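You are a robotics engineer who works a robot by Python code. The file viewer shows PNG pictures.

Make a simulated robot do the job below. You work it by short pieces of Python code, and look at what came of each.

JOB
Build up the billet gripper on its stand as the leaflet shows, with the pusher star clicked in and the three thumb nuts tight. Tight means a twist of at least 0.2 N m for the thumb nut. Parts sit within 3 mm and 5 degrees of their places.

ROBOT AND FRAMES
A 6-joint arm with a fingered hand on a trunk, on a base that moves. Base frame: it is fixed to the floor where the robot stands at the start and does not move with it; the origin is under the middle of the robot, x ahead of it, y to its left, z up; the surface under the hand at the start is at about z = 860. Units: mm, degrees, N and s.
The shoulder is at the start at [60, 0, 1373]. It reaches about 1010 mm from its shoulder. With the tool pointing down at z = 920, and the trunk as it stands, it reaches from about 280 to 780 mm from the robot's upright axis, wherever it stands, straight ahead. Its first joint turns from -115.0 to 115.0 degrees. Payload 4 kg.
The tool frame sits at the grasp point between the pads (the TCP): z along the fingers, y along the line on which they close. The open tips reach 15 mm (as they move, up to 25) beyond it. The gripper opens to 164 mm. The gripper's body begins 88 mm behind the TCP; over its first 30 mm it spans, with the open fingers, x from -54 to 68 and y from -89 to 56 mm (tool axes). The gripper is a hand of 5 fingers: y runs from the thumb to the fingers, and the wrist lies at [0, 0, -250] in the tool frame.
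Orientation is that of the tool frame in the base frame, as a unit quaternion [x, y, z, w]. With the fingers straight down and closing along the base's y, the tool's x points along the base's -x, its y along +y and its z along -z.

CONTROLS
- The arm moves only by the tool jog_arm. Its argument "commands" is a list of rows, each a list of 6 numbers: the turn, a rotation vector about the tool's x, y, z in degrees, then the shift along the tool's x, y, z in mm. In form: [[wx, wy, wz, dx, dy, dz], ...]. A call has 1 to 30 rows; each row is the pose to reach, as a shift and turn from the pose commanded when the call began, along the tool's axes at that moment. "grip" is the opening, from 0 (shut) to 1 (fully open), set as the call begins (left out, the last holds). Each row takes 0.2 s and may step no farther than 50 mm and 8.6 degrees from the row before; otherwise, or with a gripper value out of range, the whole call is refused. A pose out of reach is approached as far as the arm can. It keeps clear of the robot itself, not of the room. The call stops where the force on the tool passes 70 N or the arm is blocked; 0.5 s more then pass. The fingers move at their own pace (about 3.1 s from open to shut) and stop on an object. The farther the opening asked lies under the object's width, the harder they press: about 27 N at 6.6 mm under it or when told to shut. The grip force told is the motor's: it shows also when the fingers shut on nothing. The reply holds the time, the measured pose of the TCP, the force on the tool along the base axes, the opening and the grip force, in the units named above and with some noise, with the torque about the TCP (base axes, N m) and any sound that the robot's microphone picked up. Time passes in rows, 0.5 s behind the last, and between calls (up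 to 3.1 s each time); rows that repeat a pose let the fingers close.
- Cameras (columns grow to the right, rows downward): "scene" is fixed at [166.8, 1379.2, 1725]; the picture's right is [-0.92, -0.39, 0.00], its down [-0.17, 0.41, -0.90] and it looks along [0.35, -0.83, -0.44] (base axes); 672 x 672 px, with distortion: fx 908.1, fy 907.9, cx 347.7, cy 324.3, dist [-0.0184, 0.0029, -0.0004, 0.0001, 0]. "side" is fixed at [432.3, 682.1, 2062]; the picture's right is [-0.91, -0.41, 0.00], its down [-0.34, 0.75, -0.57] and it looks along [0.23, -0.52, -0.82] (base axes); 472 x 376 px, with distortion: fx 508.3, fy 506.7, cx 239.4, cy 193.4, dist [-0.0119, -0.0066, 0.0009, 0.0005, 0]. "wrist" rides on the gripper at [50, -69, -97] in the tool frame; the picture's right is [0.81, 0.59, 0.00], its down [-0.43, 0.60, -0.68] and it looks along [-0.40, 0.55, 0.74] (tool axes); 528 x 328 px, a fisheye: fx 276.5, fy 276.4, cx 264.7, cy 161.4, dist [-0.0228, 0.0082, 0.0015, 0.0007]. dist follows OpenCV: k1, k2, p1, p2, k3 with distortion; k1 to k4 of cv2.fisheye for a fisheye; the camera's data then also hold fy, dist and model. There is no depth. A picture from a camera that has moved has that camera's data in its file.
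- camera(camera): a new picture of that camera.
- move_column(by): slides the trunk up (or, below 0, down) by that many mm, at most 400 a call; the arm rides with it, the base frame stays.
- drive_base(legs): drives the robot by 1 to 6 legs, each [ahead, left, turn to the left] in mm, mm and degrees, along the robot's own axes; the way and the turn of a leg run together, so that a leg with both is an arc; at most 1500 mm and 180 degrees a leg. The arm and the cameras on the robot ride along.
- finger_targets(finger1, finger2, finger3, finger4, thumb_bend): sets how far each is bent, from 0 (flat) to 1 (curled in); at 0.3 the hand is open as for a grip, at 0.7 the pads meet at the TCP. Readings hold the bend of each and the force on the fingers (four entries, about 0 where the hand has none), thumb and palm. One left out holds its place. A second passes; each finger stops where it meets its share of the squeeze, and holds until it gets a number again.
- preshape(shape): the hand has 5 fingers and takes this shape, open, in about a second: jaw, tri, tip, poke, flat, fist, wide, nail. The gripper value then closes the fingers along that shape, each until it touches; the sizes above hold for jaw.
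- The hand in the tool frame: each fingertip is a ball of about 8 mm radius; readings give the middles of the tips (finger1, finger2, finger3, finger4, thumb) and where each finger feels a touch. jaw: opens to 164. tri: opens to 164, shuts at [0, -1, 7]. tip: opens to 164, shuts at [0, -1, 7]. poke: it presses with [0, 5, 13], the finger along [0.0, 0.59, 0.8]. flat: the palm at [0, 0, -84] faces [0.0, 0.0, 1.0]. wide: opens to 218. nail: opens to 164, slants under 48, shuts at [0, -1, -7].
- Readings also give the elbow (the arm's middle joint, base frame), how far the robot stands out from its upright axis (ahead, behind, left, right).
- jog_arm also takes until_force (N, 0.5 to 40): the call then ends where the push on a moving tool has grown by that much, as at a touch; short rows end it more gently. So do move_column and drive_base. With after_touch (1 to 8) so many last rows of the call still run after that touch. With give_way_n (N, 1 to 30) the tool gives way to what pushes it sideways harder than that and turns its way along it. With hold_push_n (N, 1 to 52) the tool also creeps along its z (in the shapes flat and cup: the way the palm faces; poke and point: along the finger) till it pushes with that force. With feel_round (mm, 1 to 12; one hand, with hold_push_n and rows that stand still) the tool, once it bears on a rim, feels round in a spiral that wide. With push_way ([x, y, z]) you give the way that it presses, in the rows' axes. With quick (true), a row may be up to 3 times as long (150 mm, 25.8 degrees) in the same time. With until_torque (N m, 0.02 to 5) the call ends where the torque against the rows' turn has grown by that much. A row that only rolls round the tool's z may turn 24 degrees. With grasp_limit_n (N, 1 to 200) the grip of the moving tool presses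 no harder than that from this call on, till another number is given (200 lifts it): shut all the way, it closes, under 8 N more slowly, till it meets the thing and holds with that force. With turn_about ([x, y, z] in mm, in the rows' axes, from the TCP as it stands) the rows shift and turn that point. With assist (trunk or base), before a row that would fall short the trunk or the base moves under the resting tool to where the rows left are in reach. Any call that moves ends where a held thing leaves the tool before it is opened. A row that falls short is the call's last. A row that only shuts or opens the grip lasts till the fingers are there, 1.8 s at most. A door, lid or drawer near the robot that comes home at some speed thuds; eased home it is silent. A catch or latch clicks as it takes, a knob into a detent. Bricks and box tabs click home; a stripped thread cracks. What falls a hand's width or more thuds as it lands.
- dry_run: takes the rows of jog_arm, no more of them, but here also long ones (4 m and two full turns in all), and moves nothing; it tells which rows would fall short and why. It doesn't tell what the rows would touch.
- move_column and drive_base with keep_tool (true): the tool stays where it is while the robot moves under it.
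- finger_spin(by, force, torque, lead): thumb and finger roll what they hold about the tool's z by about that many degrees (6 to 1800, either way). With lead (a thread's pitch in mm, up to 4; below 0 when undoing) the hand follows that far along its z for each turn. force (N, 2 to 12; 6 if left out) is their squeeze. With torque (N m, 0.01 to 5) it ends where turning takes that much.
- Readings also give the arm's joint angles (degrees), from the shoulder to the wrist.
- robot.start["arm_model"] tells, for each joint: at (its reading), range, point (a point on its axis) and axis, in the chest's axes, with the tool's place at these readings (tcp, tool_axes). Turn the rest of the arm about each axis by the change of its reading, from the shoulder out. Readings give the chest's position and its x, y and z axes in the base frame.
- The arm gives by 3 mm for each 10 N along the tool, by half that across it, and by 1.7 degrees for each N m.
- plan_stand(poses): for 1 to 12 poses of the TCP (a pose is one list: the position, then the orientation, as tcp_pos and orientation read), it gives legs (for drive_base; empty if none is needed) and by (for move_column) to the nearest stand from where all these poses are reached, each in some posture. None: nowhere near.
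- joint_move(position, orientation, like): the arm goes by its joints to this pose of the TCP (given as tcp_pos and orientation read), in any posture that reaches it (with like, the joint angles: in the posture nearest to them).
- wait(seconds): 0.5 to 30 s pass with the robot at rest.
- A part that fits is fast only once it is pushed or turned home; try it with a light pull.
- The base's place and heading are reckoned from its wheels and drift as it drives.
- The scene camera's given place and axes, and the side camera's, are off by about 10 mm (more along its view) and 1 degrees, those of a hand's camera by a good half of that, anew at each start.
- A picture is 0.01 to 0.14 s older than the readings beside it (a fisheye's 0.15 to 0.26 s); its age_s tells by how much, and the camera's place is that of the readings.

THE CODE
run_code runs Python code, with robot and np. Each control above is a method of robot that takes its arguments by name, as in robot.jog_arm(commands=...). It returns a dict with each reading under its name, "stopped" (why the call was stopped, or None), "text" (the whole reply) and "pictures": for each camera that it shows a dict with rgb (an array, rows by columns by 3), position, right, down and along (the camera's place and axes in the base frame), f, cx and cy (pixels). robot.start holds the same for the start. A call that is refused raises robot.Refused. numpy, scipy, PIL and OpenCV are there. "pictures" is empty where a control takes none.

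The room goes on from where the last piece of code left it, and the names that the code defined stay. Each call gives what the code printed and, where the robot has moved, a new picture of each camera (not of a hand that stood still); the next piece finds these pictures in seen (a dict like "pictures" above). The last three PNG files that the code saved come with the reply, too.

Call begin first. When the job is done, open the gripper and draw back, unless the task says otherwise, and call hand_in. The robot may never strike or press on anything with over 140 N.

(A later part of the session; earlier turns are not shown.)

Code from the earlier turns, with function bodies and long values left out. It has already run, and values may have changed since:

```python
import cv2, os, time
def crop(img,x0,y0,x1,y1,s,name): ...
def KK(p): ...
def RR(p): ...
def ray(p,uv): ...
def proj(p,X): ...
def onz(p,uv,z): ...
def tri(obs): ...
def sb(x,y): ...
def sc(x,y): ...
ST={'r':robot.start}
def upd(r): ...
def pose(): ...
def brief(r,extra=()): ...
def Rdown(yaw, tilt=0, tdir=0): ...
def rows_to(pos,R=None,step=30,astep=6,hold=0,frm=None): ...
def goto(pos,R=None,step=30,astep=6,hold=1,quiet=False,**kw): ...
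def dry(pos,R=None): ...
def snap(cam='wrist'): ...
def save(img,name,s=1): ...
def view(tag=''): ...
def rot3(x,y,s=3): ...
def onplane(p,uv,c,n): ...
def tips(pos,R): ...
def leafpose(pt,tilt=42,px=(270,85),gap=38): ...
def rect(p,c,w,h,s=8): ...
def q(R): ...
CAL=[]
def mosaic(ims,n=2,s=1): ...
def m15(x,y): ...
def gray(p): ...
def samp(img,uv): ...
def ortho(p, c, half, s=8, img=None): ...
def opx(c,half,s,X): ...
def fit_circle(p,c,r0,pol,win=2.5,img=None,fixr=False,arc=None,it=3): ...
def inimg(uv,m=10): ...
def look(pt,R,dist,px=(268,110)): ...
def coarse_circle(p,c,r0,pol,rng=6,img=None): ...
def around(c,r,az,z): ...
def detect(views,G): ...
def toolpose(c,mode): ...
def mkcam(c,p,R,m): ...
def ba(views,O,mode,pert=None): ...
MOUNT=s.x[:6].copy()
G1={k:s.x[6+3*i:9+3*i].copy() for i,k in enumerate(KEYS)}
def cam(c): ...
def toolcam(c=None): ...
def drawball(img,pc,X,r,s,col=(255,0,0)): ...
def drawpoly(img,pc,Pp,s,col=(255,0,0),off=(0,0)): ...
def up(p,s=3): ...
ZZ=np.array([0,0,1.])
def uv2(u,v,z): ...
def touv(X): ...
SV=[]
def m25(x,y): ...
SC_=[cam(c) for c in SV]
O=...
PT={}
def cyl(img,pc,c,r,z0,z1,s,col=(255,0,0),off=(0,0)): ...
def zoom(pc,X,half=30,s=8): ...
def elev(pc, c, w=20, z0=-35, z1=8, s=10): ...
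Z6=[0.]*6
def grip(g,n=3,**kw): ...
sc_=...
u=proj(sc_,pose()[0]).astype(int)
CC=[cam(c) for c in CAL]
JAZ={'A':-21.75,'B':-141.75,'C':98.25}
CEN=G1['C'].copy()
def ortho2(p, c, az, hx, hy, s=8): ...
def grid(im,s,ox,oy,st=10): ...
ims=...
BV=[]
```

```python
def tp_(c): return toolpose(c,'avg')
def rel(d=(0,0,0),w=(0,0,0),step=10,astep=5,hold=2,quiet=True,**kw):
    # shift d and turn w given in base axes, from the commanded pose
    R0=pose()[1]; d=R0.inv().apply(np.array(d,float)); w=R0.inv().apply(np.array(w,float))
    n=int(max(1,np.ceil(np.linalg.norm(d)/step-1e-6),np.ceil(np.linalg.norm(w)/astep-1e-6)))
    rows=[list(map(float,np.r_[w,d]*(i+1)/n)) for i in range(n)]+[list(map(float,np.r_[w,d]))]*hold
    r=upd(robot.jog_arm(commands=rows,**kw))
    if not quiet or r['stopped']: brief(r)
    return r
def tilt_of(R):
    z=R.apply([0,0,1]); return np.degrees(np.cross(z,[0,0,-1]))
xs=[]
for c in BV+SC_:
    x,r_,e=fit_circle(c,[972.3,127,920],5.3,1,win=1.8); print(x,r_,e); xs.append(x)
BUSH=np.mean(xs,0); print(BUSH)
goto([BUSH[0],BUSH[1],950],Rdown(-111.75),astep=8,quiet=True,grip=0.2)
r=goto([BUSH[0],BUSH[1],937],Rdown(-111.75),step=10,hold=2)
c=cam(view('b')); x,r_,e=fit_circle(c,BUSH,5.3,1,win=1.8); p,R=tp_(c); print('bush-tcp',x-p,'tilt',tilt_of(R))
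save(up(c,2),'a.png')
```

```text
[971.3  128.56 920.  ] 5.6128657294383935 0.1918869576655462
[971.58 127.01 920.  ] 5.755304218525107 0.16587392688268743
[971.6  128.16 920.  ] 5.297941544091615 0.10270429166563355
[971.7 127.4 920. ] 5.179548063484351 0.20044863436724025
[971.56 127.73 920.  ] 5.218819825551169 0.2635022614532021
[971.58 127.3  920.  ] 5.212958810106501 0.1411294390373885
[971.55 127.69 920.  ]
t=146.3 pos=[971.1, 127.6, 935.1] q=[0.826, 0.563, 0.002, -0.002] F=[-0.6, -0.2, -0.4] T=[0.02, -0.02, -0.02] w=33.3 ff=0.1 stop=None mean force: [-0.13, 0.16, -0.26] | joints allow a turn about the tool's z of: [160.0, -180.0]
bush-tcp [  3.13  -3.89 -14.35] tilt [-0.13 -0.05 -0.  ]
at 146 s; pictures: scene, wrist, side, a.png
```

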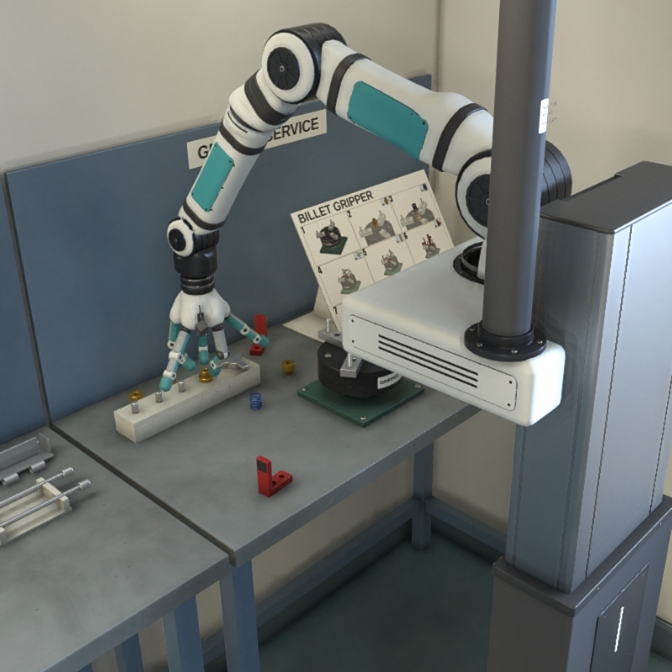

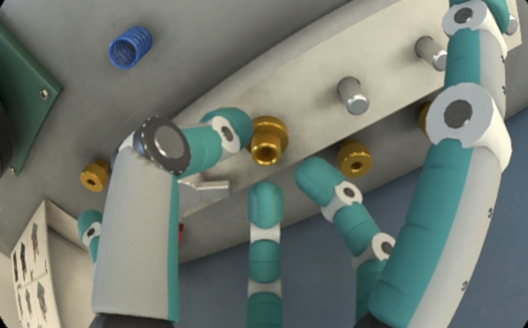

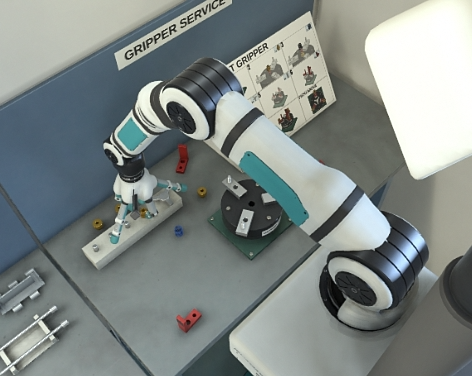

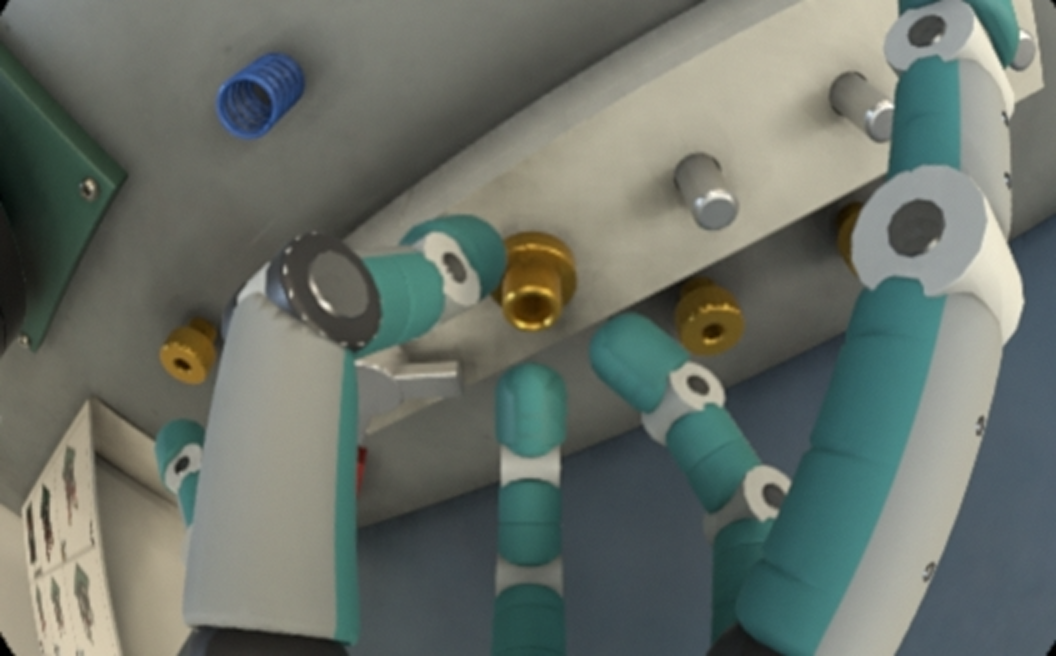

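```python
def show(pc,X,cyls,half=40,s=10):
    im,off=zoom(pc,X,half,s); raw=im.copy()
    for (cc,r,z0,z1) in cyls: cyl(im,pc,cc,r,z0,z1,s,(255,0,0),off)
    return np.hstack([raw,im])
save(show(c,BUSH-[0,0,8],[(BUSH,8,906,919),(BUSH,5.5,920,920),(BUSH,12.5,900,906)]),'a.png')
```

```text
at 146 s; pictures: a.png
```

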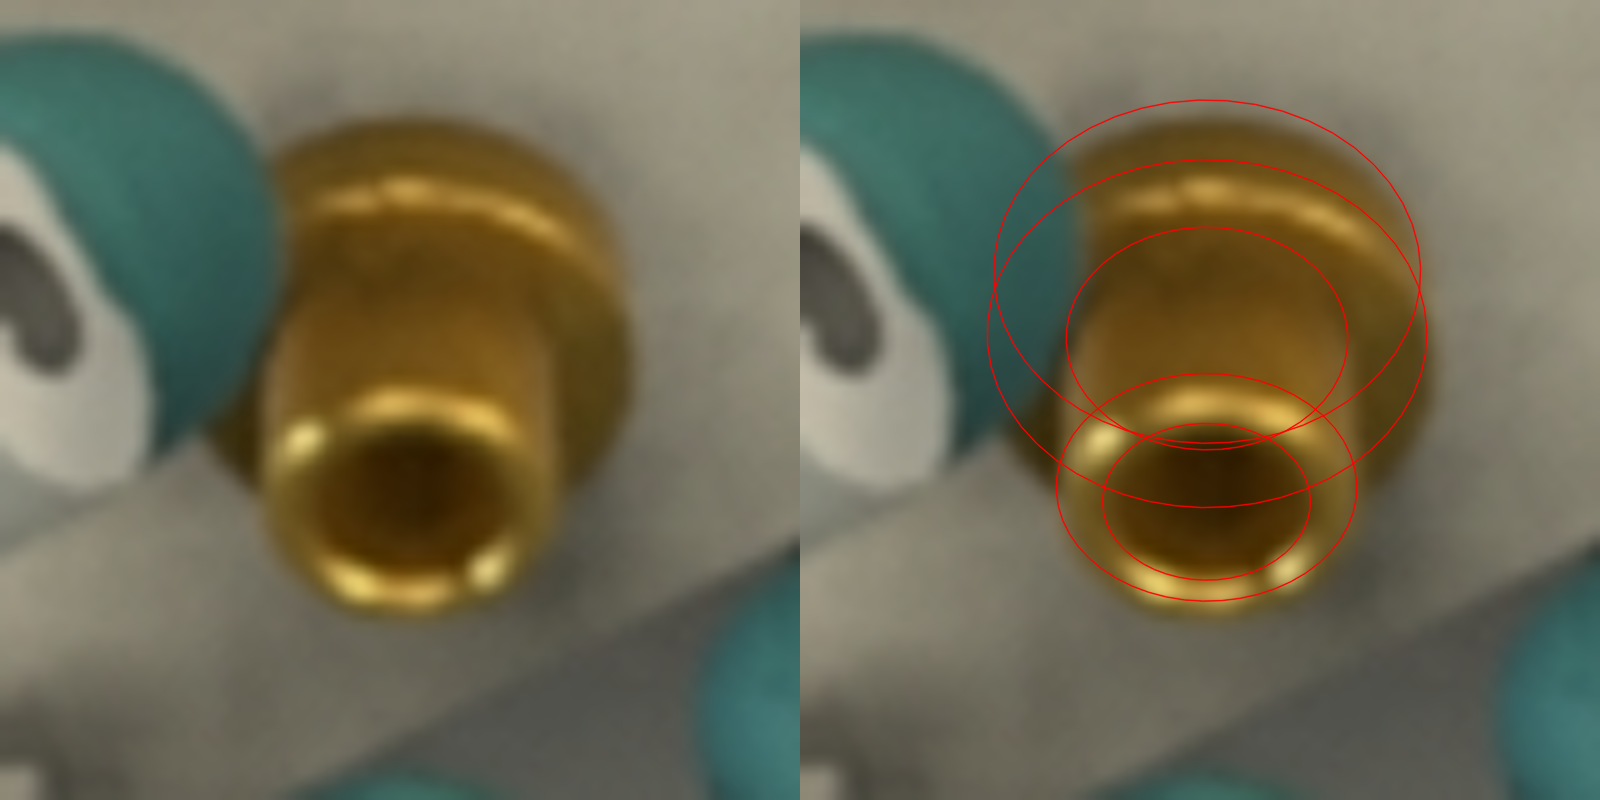

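```python
p,R=tp_(c); print(p)
d=np.array([BUSH[0],BUSH[1],923])-p
r=rel(d,step=4,until_force=4,quiet=False)
r=grip(0,n=8,grasp_limit_n=12); brief(r,['finger forces','fingertips']); print(r['text'])
c=cam(view('b')); print(tp_(c)[0]); save(up(c,2),'a.png')
```

```text
[968.4  131.89 934.35]
t=147.7 pos=[975.4, 123.6, 924.9] q=[0.826, 0.563, 0.002, -0.002] F=[-0.2, -0.1, -0.1] T=[-0.02, 0.0, -0.02] w=33.3 ff=0.0 stop=None mean force: [0.1, 0.19, 0.26] | joints allow a turn about the tool's z of: [160.0, -170.0]
t=150.3 pos=[975.4, 123.6, 924.8] q=[0.826, 0.563, 0.002, -0.002] F=[1.1, 0.2, 0.8] T=[0.03, -0.04, -0.01] w=11.4 ff=11.8 stop=None finger forces=[0.0, 6.6, 6.6, 0.0, 11.3, 0.1] fingertips=[[89.3, -29.5, 3.6], [6.7, 9.0, 6.9], [-5.6, 7.9, 5.8], [-95.0, -30.1, 2.8], [0.5, -15.9, 6.2]] mean force: [0.01, -0.15, -0.04] | touch: [-, [4.5, 5.2, 7.4], [-3.1, 3.2, 7.1], -, [-0.2, -11.4, 6.2]] | joints allow a turn about the tool's z of: [160.0, -170.0]
clock: 150.3
tcp_pos: [975.4, 123.6, 924.8]
orientation: [0.826, 0.563, 0.002, -0.002]
force: [1.1, 0.2, 0.8]
mean force: [0.01, -0.15, -0.04]
ft_torque: [0.03, -0.04, -0.01]
grip_width: 11.4
finger_force: 11.8
shape: tip
bend: [0.26, 0.68, 0.69, 0.22, 0.66]
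finger forces: [0.0, 6.6, 6.6, 0.0, 11.3, 0.1]
fingertips: [[89.3, -29.5, 3.6], [6.7, 9.0, 6.9], [-5.6, 7.9, 5.8], [-95.0, -30.1, 2.8], [0.5, -15.9, 6.2]]
touch: [-, [4.5, 5.2, 7.4], [-3.1, 3.2, 7.1], -, [-0.2, -11.4, 6.2]]
joint angles: [-5.6, 65.2, 0.0, 79.9, 0.7, 34.8, 5.5]
elbow: [717.6, 188.4, 1485.2]
joints allow a turn about the tool's z of: [160.0, -170.0]
trunk travel left (down, up): [-901.0, 89.0]
robot x, y, heading: [341.0, 301.6, -21.1]
stands out: [716.0, 336.0, 308.0, 319.0]
chest position: [340.9, 301.6, 1372.8]
chest axes: [[0.934, -0.3573, -0.0023], [0.3573, 0.934, -0.0011], [0.0025, 0.0002, 1.0]]
[972.76 127.94 924.05]
at 150 s; pictures: scene, wrist, side, a.png
```

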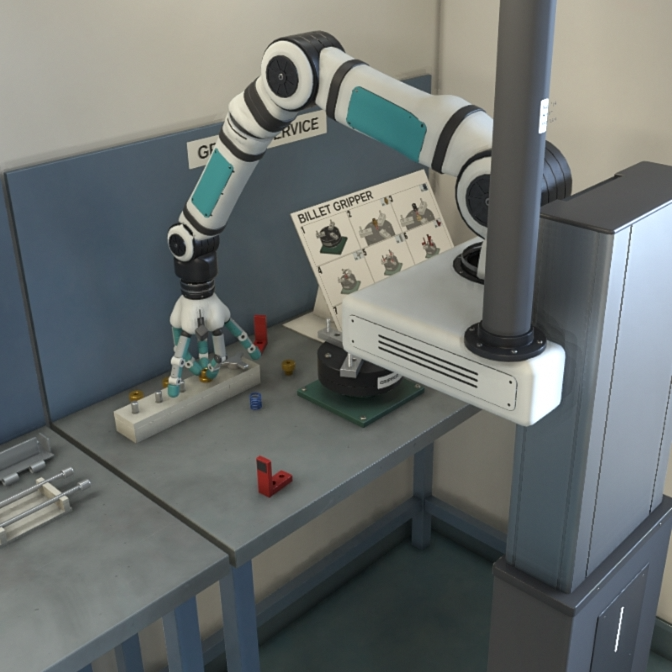

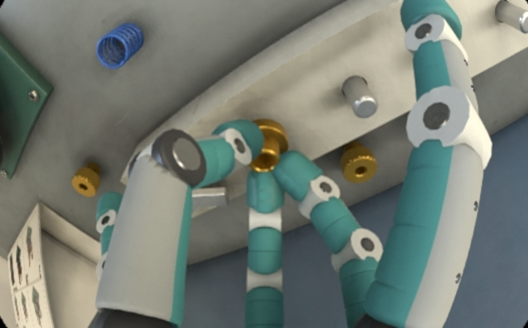

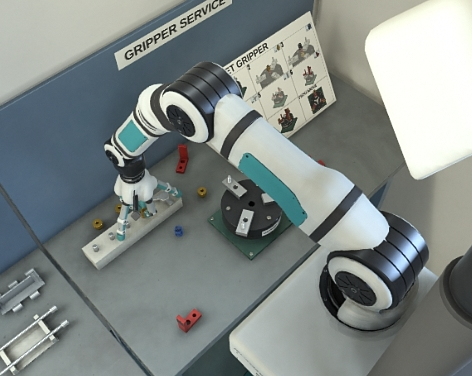

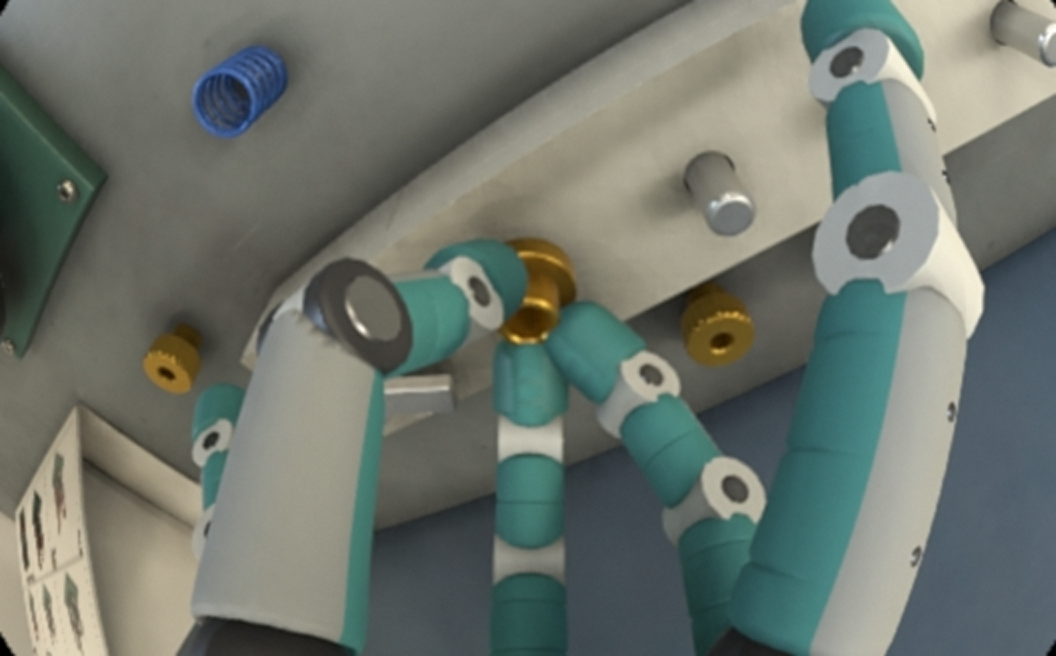

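```python
def cam(c):
    if 'P' in c: return c
    p,R=toolpose(c,'avg'); d=mkcam(c,p,R,MOUNT); d['P']=p; d['RT']=R; return d
def tp_(c): c=cam(c); return c['P'],c['RT']
def V(tag=''): return cam(view(tag))
r=grip(0.2,n=4)
rel([-3.6,4.0,0])
c=V('b'); p,R=tp_(c); x,r_,e=fit_circle(c,BUSH,5.3,1,win=1.8); print(p,'bush-tcp',x-p,r_,e,ST['r']['fingertips'])
save(show(c,BUSH-[0,0,8],[(BUSH,8,906,919),(BUSH,5.5,920,920),(BUSH,12.5,900,906)]),'a.png')
```

```text
[971.24 127.45 924.16] bush-tcp [-0.16  0.54 -4.16] 5.751238885660247 0.1972725687273904 [[111.9, -35.8, -10.0], [13.9, 20.4, 6.9], [-14.1, 20.3, 7.5], [-112.6, -35.8, -10.3], [-0.6, -23.6, 7.4]]
at 153 s; pictures: scene, wrist, side, a.png
```

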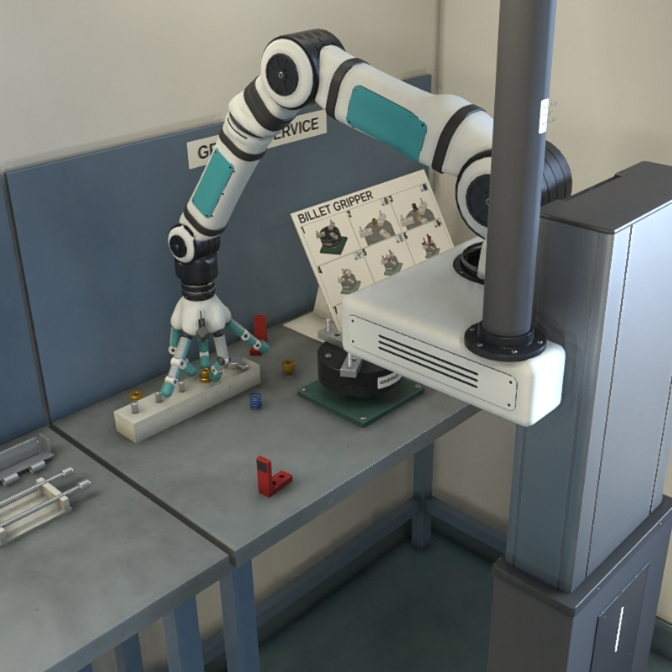

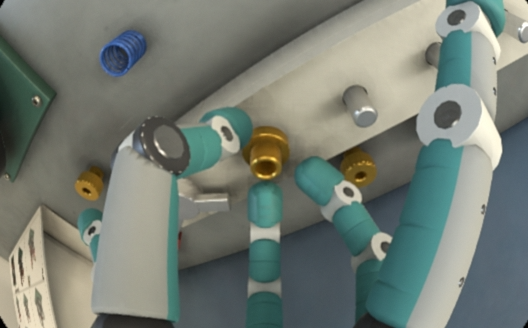

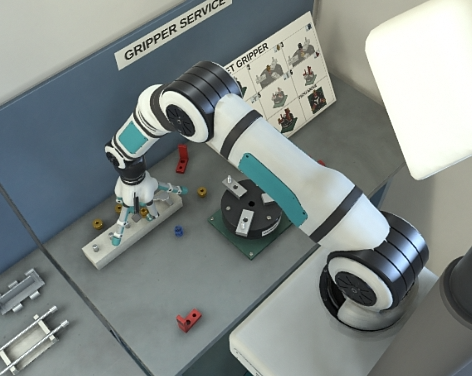

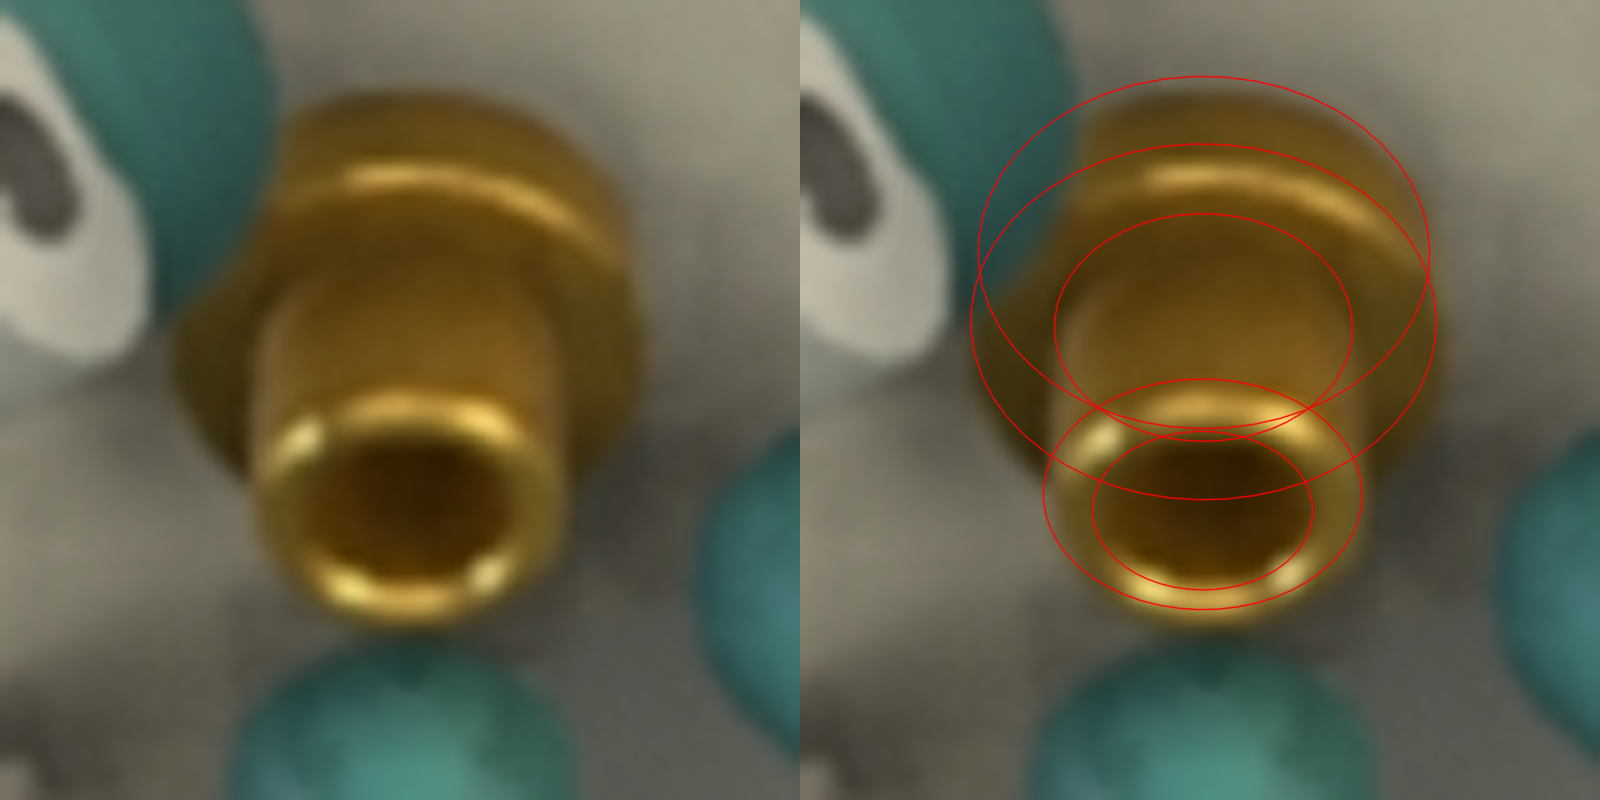

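```python
rel([0,0.3,-1.7])
r=grip(0,n=8,grasp_limit_n=14); brief(r,['finger forces','fingertips'])
c0=V('b_grip'); print(c0['P'])
r=rel([0,0,24],step=3,until_force=8,quiet=False)
r=rel([0,0,30],step=10,quiet=False); print(r['fingertips'])
c=V('b_up'); print(c['P'])
tc0,tc=toolcam(c0),toolcam(c)
a,_=zoom(tc0,[0,0,12],45,9); b,_=zoom(tc,[0,0,12],45,9); save(np.hstack([a,b]),'a.png')
s_=snap('scene'); u=proj(s_,pose()[0]).astype(int); crop(s_['rgb'],u[0]-50,u[1]-50,u[0]+50,u[1]+50,8,'b.png')
```

```text
t=156.9 pos=[971.8, 127.8, 923.4] q=[0.825, 0.565, 0.004, 0.001] F=[2.8, -2.1, 0.0] T=[-0.06, -0.09, 0.0] w=11.9 ff=13.9 stop=None finger forces=[0.0, 8.1, 9.7, 0.1, 10.2, 0.0] fingertips=[[94.8, -31.5, 3.6], [7.4, 10.2, 5.2], [-9.4, 12.3, 6.4], [-99.8, -31.9, -0.2], [0.0, -12.0, 5.7]] mean force: [1.53, -1.07, 0.09] | touch: [-, [6.2, 7.8, 10.0], [-9.1, 7.9, 12.4], -, [0.6, -6.6, 6.0]] | joints allow a turn about the tool's z of: [160.0, -180.0]
[970.92 128.   923.32]
t=158.7 pos=[970.0, 128.1, 938.0] q=[0.826, 0.564, 0.002, -0.001] F=[-0.2, 0.8, 0.2] T=[0.01, -0.02, -0.01] w=2.4 ff=0.0 stop=stopped in row 7: the held thing left the tool; the commanded pose is now the measured one joints allow a turn about the tool's z of: [160.0, -170.0] | stopped in row 7: the held thing left the tool; the commanded pose is now the measured one
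t=160.2 pos=[970.5, 128.2, 968.9] q=[0.826, 0.564, 0.002, 0.0] F=[-0.6, -0.1, 0.4] T=[-0.01, 0.0, -0.03] w=0.1 ff=14.2 stop=None mean force: [-0.13, 0.05, -0.13] | joints allow a turn about the tool's z of: [160.0, -170.0]
[[94.3, -30.6, 2.0], [5.5, 4.1, 10.0], [-5.7, 3.1, 9.8], [-96.3, -31.2, 2.5], [-0.4, -5.3, 7.7]]
[969.84 128.36 968.56]
at 160 s; pictures: scene, wrist, side, a.png, b.png
```

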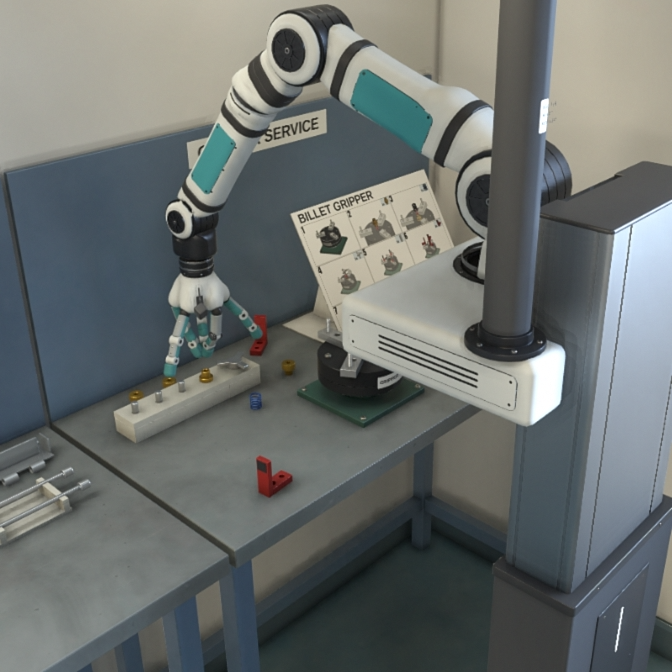

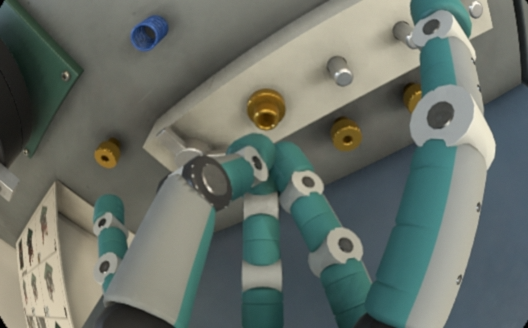

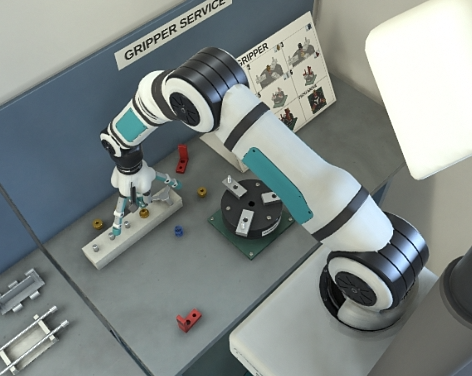

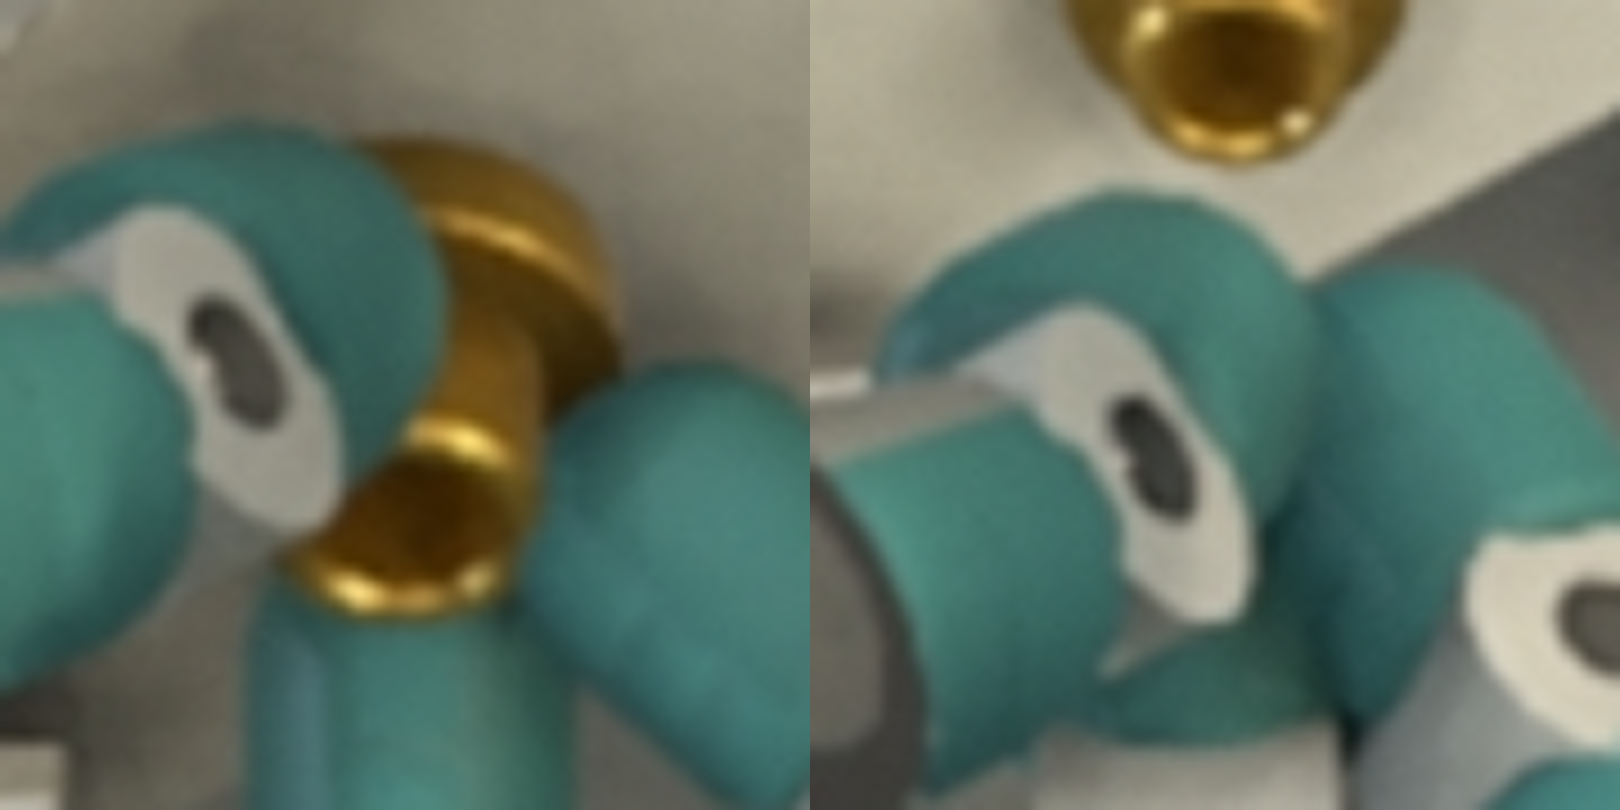

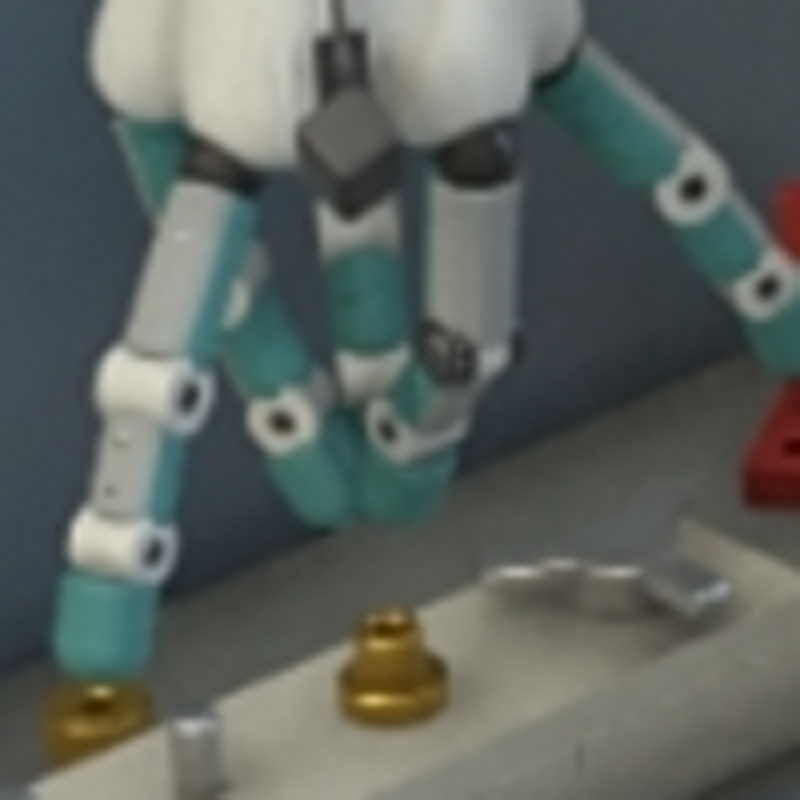

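```python
grip(0.2)
rel([0,0,30])
ims=[];ims2=[]
for sh in ('tri','nail','tip'):
    r=upd(robot.preshape(shape=sh))
    for g in (0.3,0.2,0.1):
        r=grip(g,n=6); print(sh,g,r['grip_width'],r['bend'],r['fingertips'])
    c=V(sh); im=up(c,3)
    for t in r['fingertips']: drawball(im,toolcam(c),t,8,3)
    ims.append(im[250:850,450:1150])
    s_=snap('scene'); u=proj(s_,pose()[0]).astype(int); ims2.append(s_['rgb'][u[1]-55:u[1]+25,u[0]-45:u[0]+45])
save(mosaic(ims,3,0.75),'a.png'); save(mosaic(ims2,3,6),'b.png')
```

```text
tri 0.3 48.8 [0.0, 0.58, 0.58, 0.0, 0.58] [[113.2, -36.7, -11.0], [19.4, 25.9, 6.7], [-19.2, 25.6, 6.2], [-113.3, -35.8, -11.6], [0.2, -33.5, 6.6]]
tri 0.2 33.3 [0.0, 0.62, 0.62, 0.0, 0.62] [[111.9, -36.5, -11.2], [14.8, 20.0, 6.3], [-15.0, 20.4, 6.6], [-110.5, -36.3, -9.3], [-0.2, -24.3, 6.3]]
tri 0.1 15.6 [0.0, 0.66, 0.66, 0.04, 0.66] [[111.1, -36.7, -8.8], [9.7, 13.5, 7.3], [-9.7, 13.1, 7.4], [-109.4, -35.2, -7.9], [-0.3, -16.6, 6.8]]
nail 0.3 49.7 [0.0, 0.62, 0.62, 0.0, 0.51] [[111.0, -35.7, -8.9], [19.1, 26.2, -6.6], [-18.1, 25.6, -6.8], [-111.1, -36.1, -10.4], [0.1, -31.8, -7.0]]
nail 0.2 33.7 [0.0, 0.67, 0.67, 0.0, 0.56] [[113.1, -37.5, -10.7], [15.2, 20.3, -7.0], [-15.1, 20.2, -7.6], [-111.9, -37.1, -10.0], [-0.4, -25.3, -7.1]]
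nail 0.1 16.8 [0.0, 0.72, 0.72, 0.0, 0.6] [[111.0, -35.7, -9.5], [9.0, 12.3, -7.7], [-8.6, 13.0, -7.5], [-111.9, -37.1, -10.0], [-0.2, -15.6, -8.1]]
tip 0.3 48.6 [0.0, 0.58, 0.58, 0.0, 0.58] [[112.4, -37.0, -9.5], [19.1, 26.4, 6.1], [-19.4, 25.7, 6.9], [-111.0, -36.1, -9.3], [0.2, -33.4, 6.4]]
tip 0.2 32.4 [0.0, 0.62, 0.62, 0.0, 0.62] [[110.2, -35.8, -10.2], [13.6, 18.5, 6.9], [-13.2, 20.2, 7.0], [-112.7, -35.9, -11.3], [0.1, -24.1, 6.4]]
tip 0.1 16.2 [0.0, 0.67, 0.66, 0.0, 0.66] [[110.2, -35.8, -10.2], [9.2, 13.1, 5.8], [-10.6, 12.8, 6.0], [-112.6, -36.1, -9.7], [-0.2, -17.1, 7.4]]
at 190 s; pictures: scene, wrist, side, a.png, b.png
```

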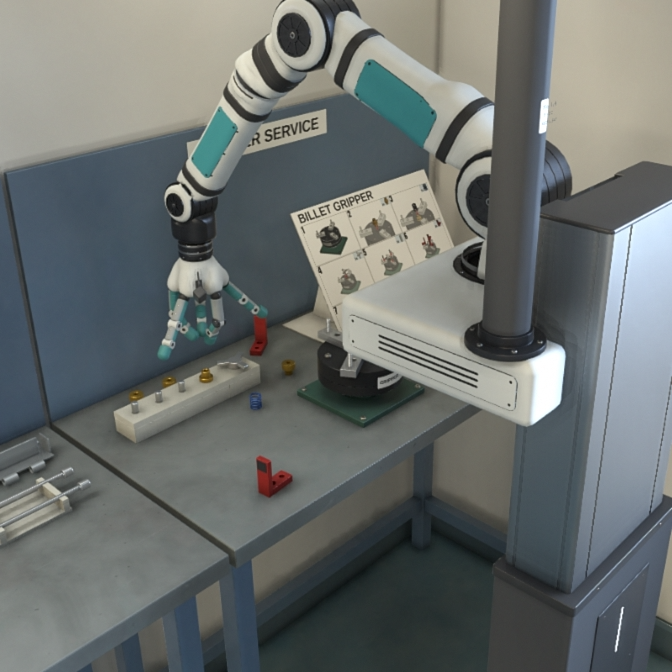

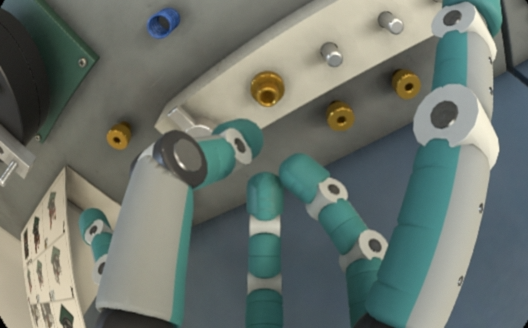

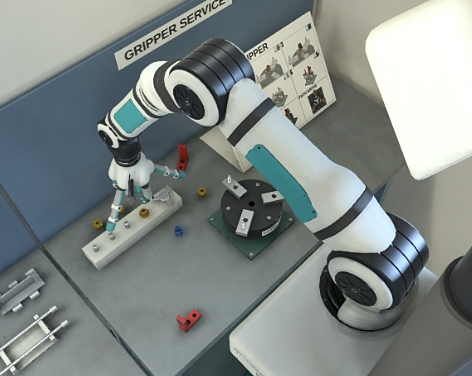

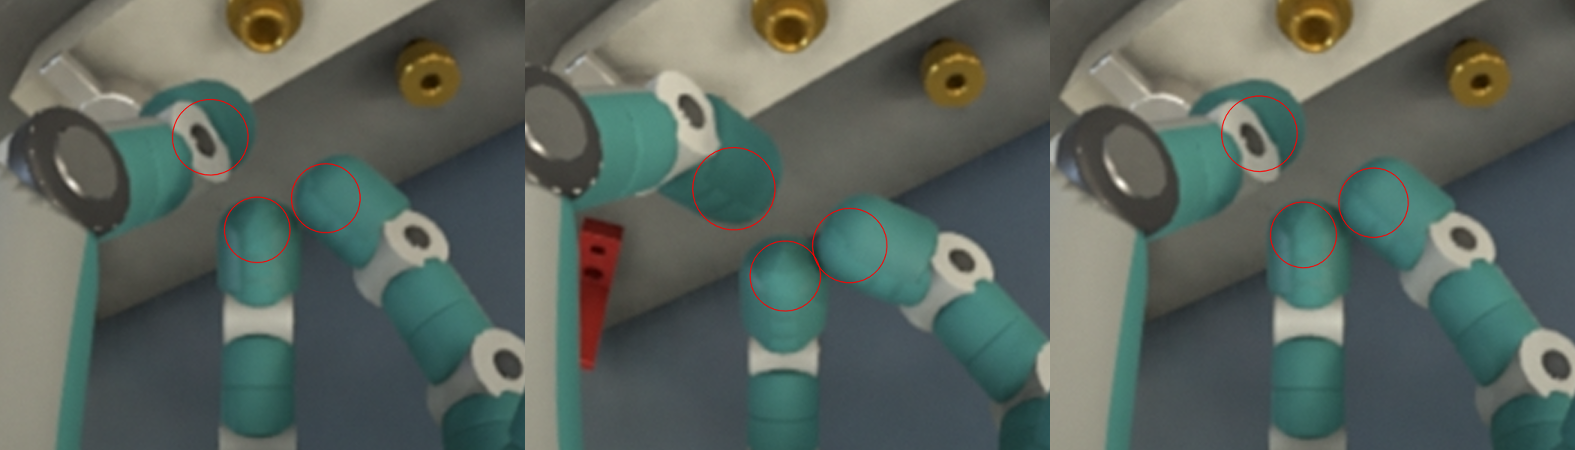

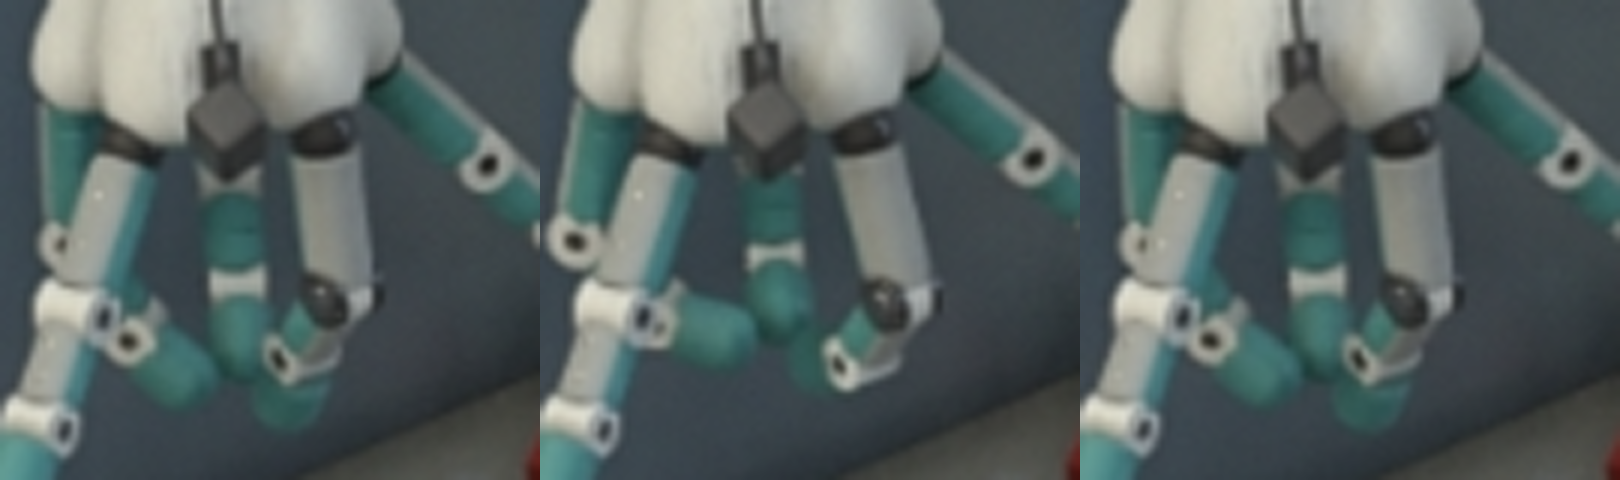

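```python
grip(0.2)
goto([BUSH[0],BUSH[1],940],Rdown(-111.75),step=15,quiet=True)
c=V(); x,r_,e=fit_circle(c,BUSH,5.3,1,win=1.8); print(x-c['P'],c['P'])
rel([*(x-c['P'])[:2],924.8-c['P'][2]],step=4)
c=V(); x,r_,e=fit_circle(c,BUSH,5.3,1,win=1.8); print(x-c['P'],c['P'])
def fb(r): print('   w',r['grip_width'],'ff',r['finger forces'],'tips',[r['fingertips'][i] for i in (1,2,4)],[l for l in r['text'].split('\n') if l.startswith(('touch','mean force'))],r['stopped'])
r=grip(0,n=8,grasp_limit_n=9); fb(r)
ims=[zoom(toolcam(V()),[0,0,12],45,5)[0]]
for i in range(3):
    r=rel([0,0,2]); fb(r); ims.append(zoom(toolcam(V()),[0,0,12],45,5)[0])
    if r['stopped']: break
save(mosaic(ims,4),'a.png')
```

```text
[ -1.01   0.85 -20.11] [971.78 127.8  940.11]
[-0.79 -0.67 -4.51] [972.06 129.03 924.51]
   w 8.7 ff [0.0, 4.1, 6.7, 0.1, 9.0, 0.0] tips [[8.0, 11.1, 6.4], [-8.9, 12.2, 7.3], [0.7, -12.0, 7.3]] ['mean force: [0.01, -0.05, 0.28]', 'touch: [-, [4.1, 6.7, 6.1], [-6.4, 8.8, 7.7], -, [-0.1, -7.1, 6.8]]'] None
   w 9.7 ff [0.1, 4.6, 6.8, 0.0, 9.3, 0.0] tips [[8.0, 11.1, 6.4], [-8.9, 12.2, 7.3], [0.7, -12.0, 7.3]] ['mean force: [0.37, -0.21, -0.59]', 'touch: [-, [3.3, 7.2, 6.5], [-6.0, 6.9, 6.7], -, [-0.3, -7.5, 7.2]]'] None
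   w 9.7 ff [0.0, 4.3, 6.9, 0.1, 9.0, 0.1] tips [[8.0, 11.1, 6.4], [-8.9, 12.2, 7.3], [0.7, -12.0, 7.3]] ['mean force: [-0.1, -0.54, -0.51]', 'touch: [-, [2.8, 7.3, 6.1], [-6.0, 7.2, 8.0], -, [-0.5, -7.3, 6.4]]'] None
   w 9.7 ff [0.0, 4.3, 7.4, 0.0, 9.2, 0.0] tips [[8.0, 11.1, 6.4], [-8.9, 12.2, 7.3], [0.7, -12.0, 7.3]] ['mean force: [-0.46, -1.01, -0.97]', 'touch: [-, [4.1, 7.8, 5.4], [-6.2, 6.7, 7.8], -, [0.1, -6.4, 6.7]]'] None
at 199 s; pictures: scene, wrist, side, a.png
```

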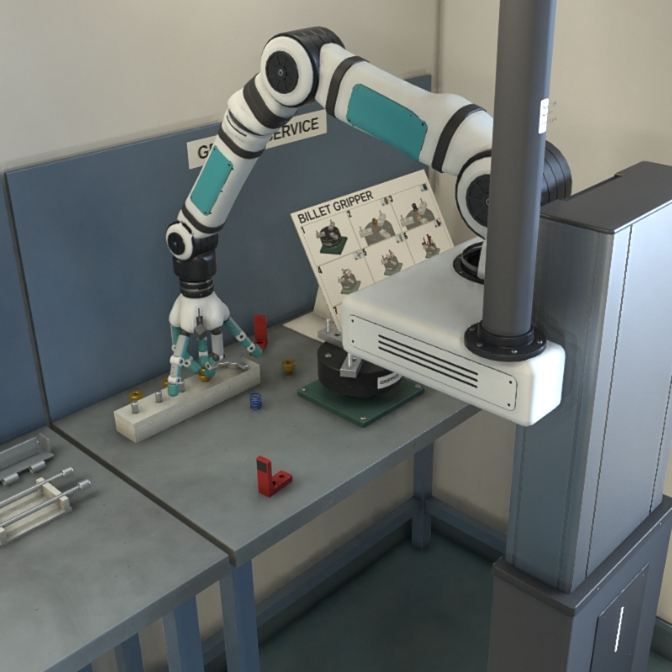

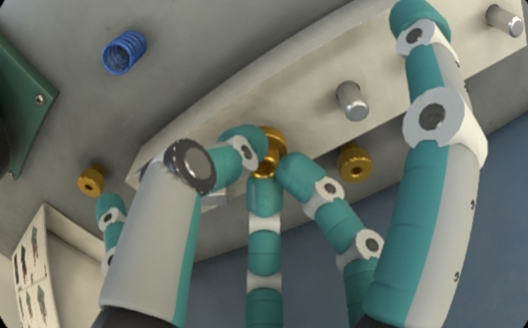

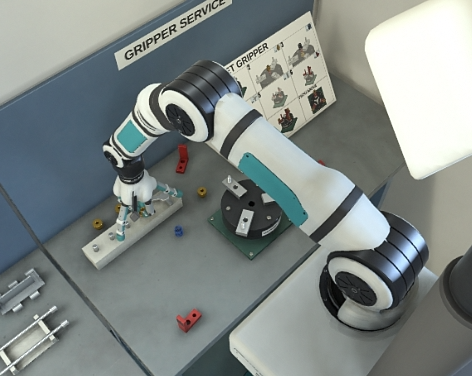

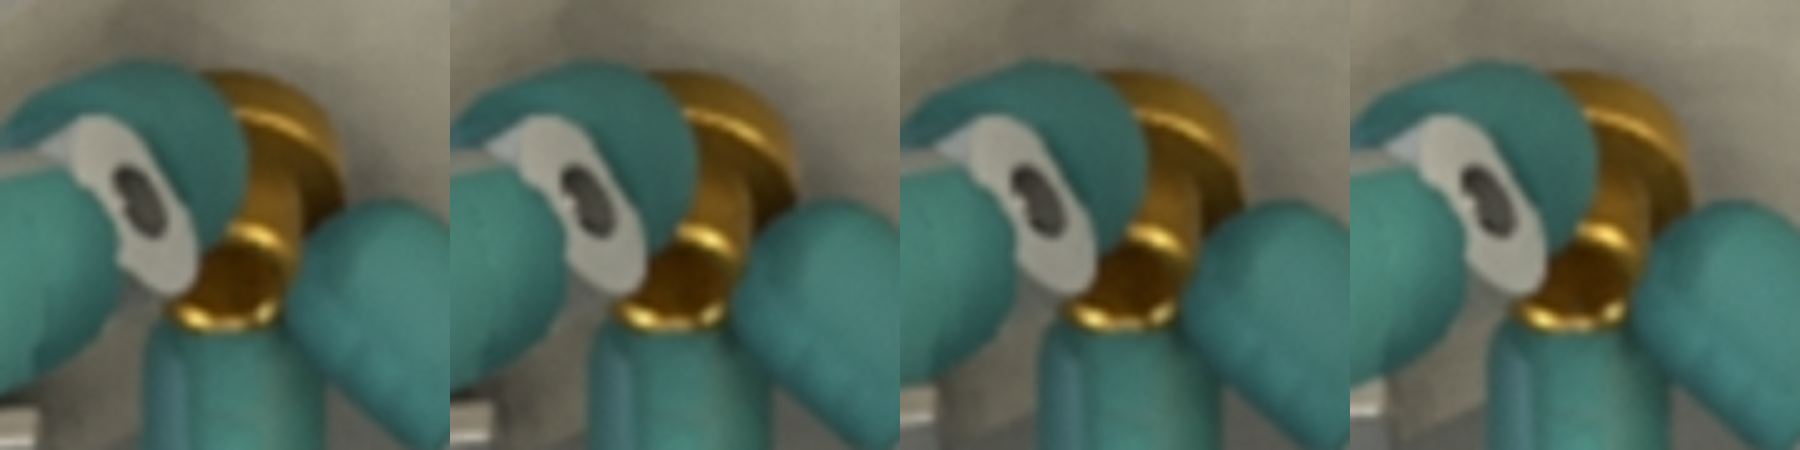

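```python
ims=[]
for i in range(4):
    r=rel([0,0,4],step=2); fb(r); ims.append(zoom(toolcam(V()),[0,0,12],45,4)[0])
    if r['stopped']: break
save(mosaic(ims,4),'a.png')
s_=snap('scene'); u=proj(s_,pose()[0]).astype(int); crop(s_['rgb'],u[0]-50,u[1]-50,u[0]+50,u[1]+50,8,'b.png')
```

```text
w 9.8 ff [0.0, 4.0, 9.9, 0.0, 8.9, 0.0] tips [[8.0, 11.1, 6.4], [-7.3, 12.3, 7.0], [0.7, -12.0, 7.3]] ['mean force: [0.59, -0.82, -0.47]', 'touch: [-, [3.9, 6.6, 6.0], [-6.0, 7.1, 9.2], -, [-0.2, -7.1, 7.2]]'] None
   w 9.6 ff [0.0, 3.8, 7.0, 0.0, 8.7, 0.0] tips [[8.0, 11.1, 6.4], [-9.3, 11.6, 7.3], [0.7, -12.0, 7.3]] ['mean force: [-0.18, -0.06, -0.26]', 'touch: [-, [4.2, 6.5, 5.9], [-5.9, 6.4, 7.3], -, [-0.1, -6.9, 7.3]]'] None
   w 9.3 ff [0.1, 3.7, 7.0, 0.1, 8.7, 0.0] tips [[8.0, 11.1, 6.4], [-9.3, 11.6, 7.3], [0.7, -12.0, 7.3]] ['mean force: [-0.13, -0.45, -0.4]', 'touch: [-, [2.6, 7.0, 5.4], [-6.0, 7.6, 7.3], -, [0.6, -6.6, 6.7]]'] None
   w 9.6 ff [0.1, 3.9, 7.2, 0.1, 8.9, 0.1] tips [[8.0, 11.1, 6.4], [-7.9, 11.2, 7.7], [0.7, -12.0, 7.3]] ['mean force: [0.21, -0.08, -0.01]', 'touch: [-, [4.1, 6.2, 5.9], [-4.5, 7.3, 6.0], -, [0.5, -6.3, 7.4]]'] None
at 203 s; pictures: scene, wrist, side, a.png, b.png
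```

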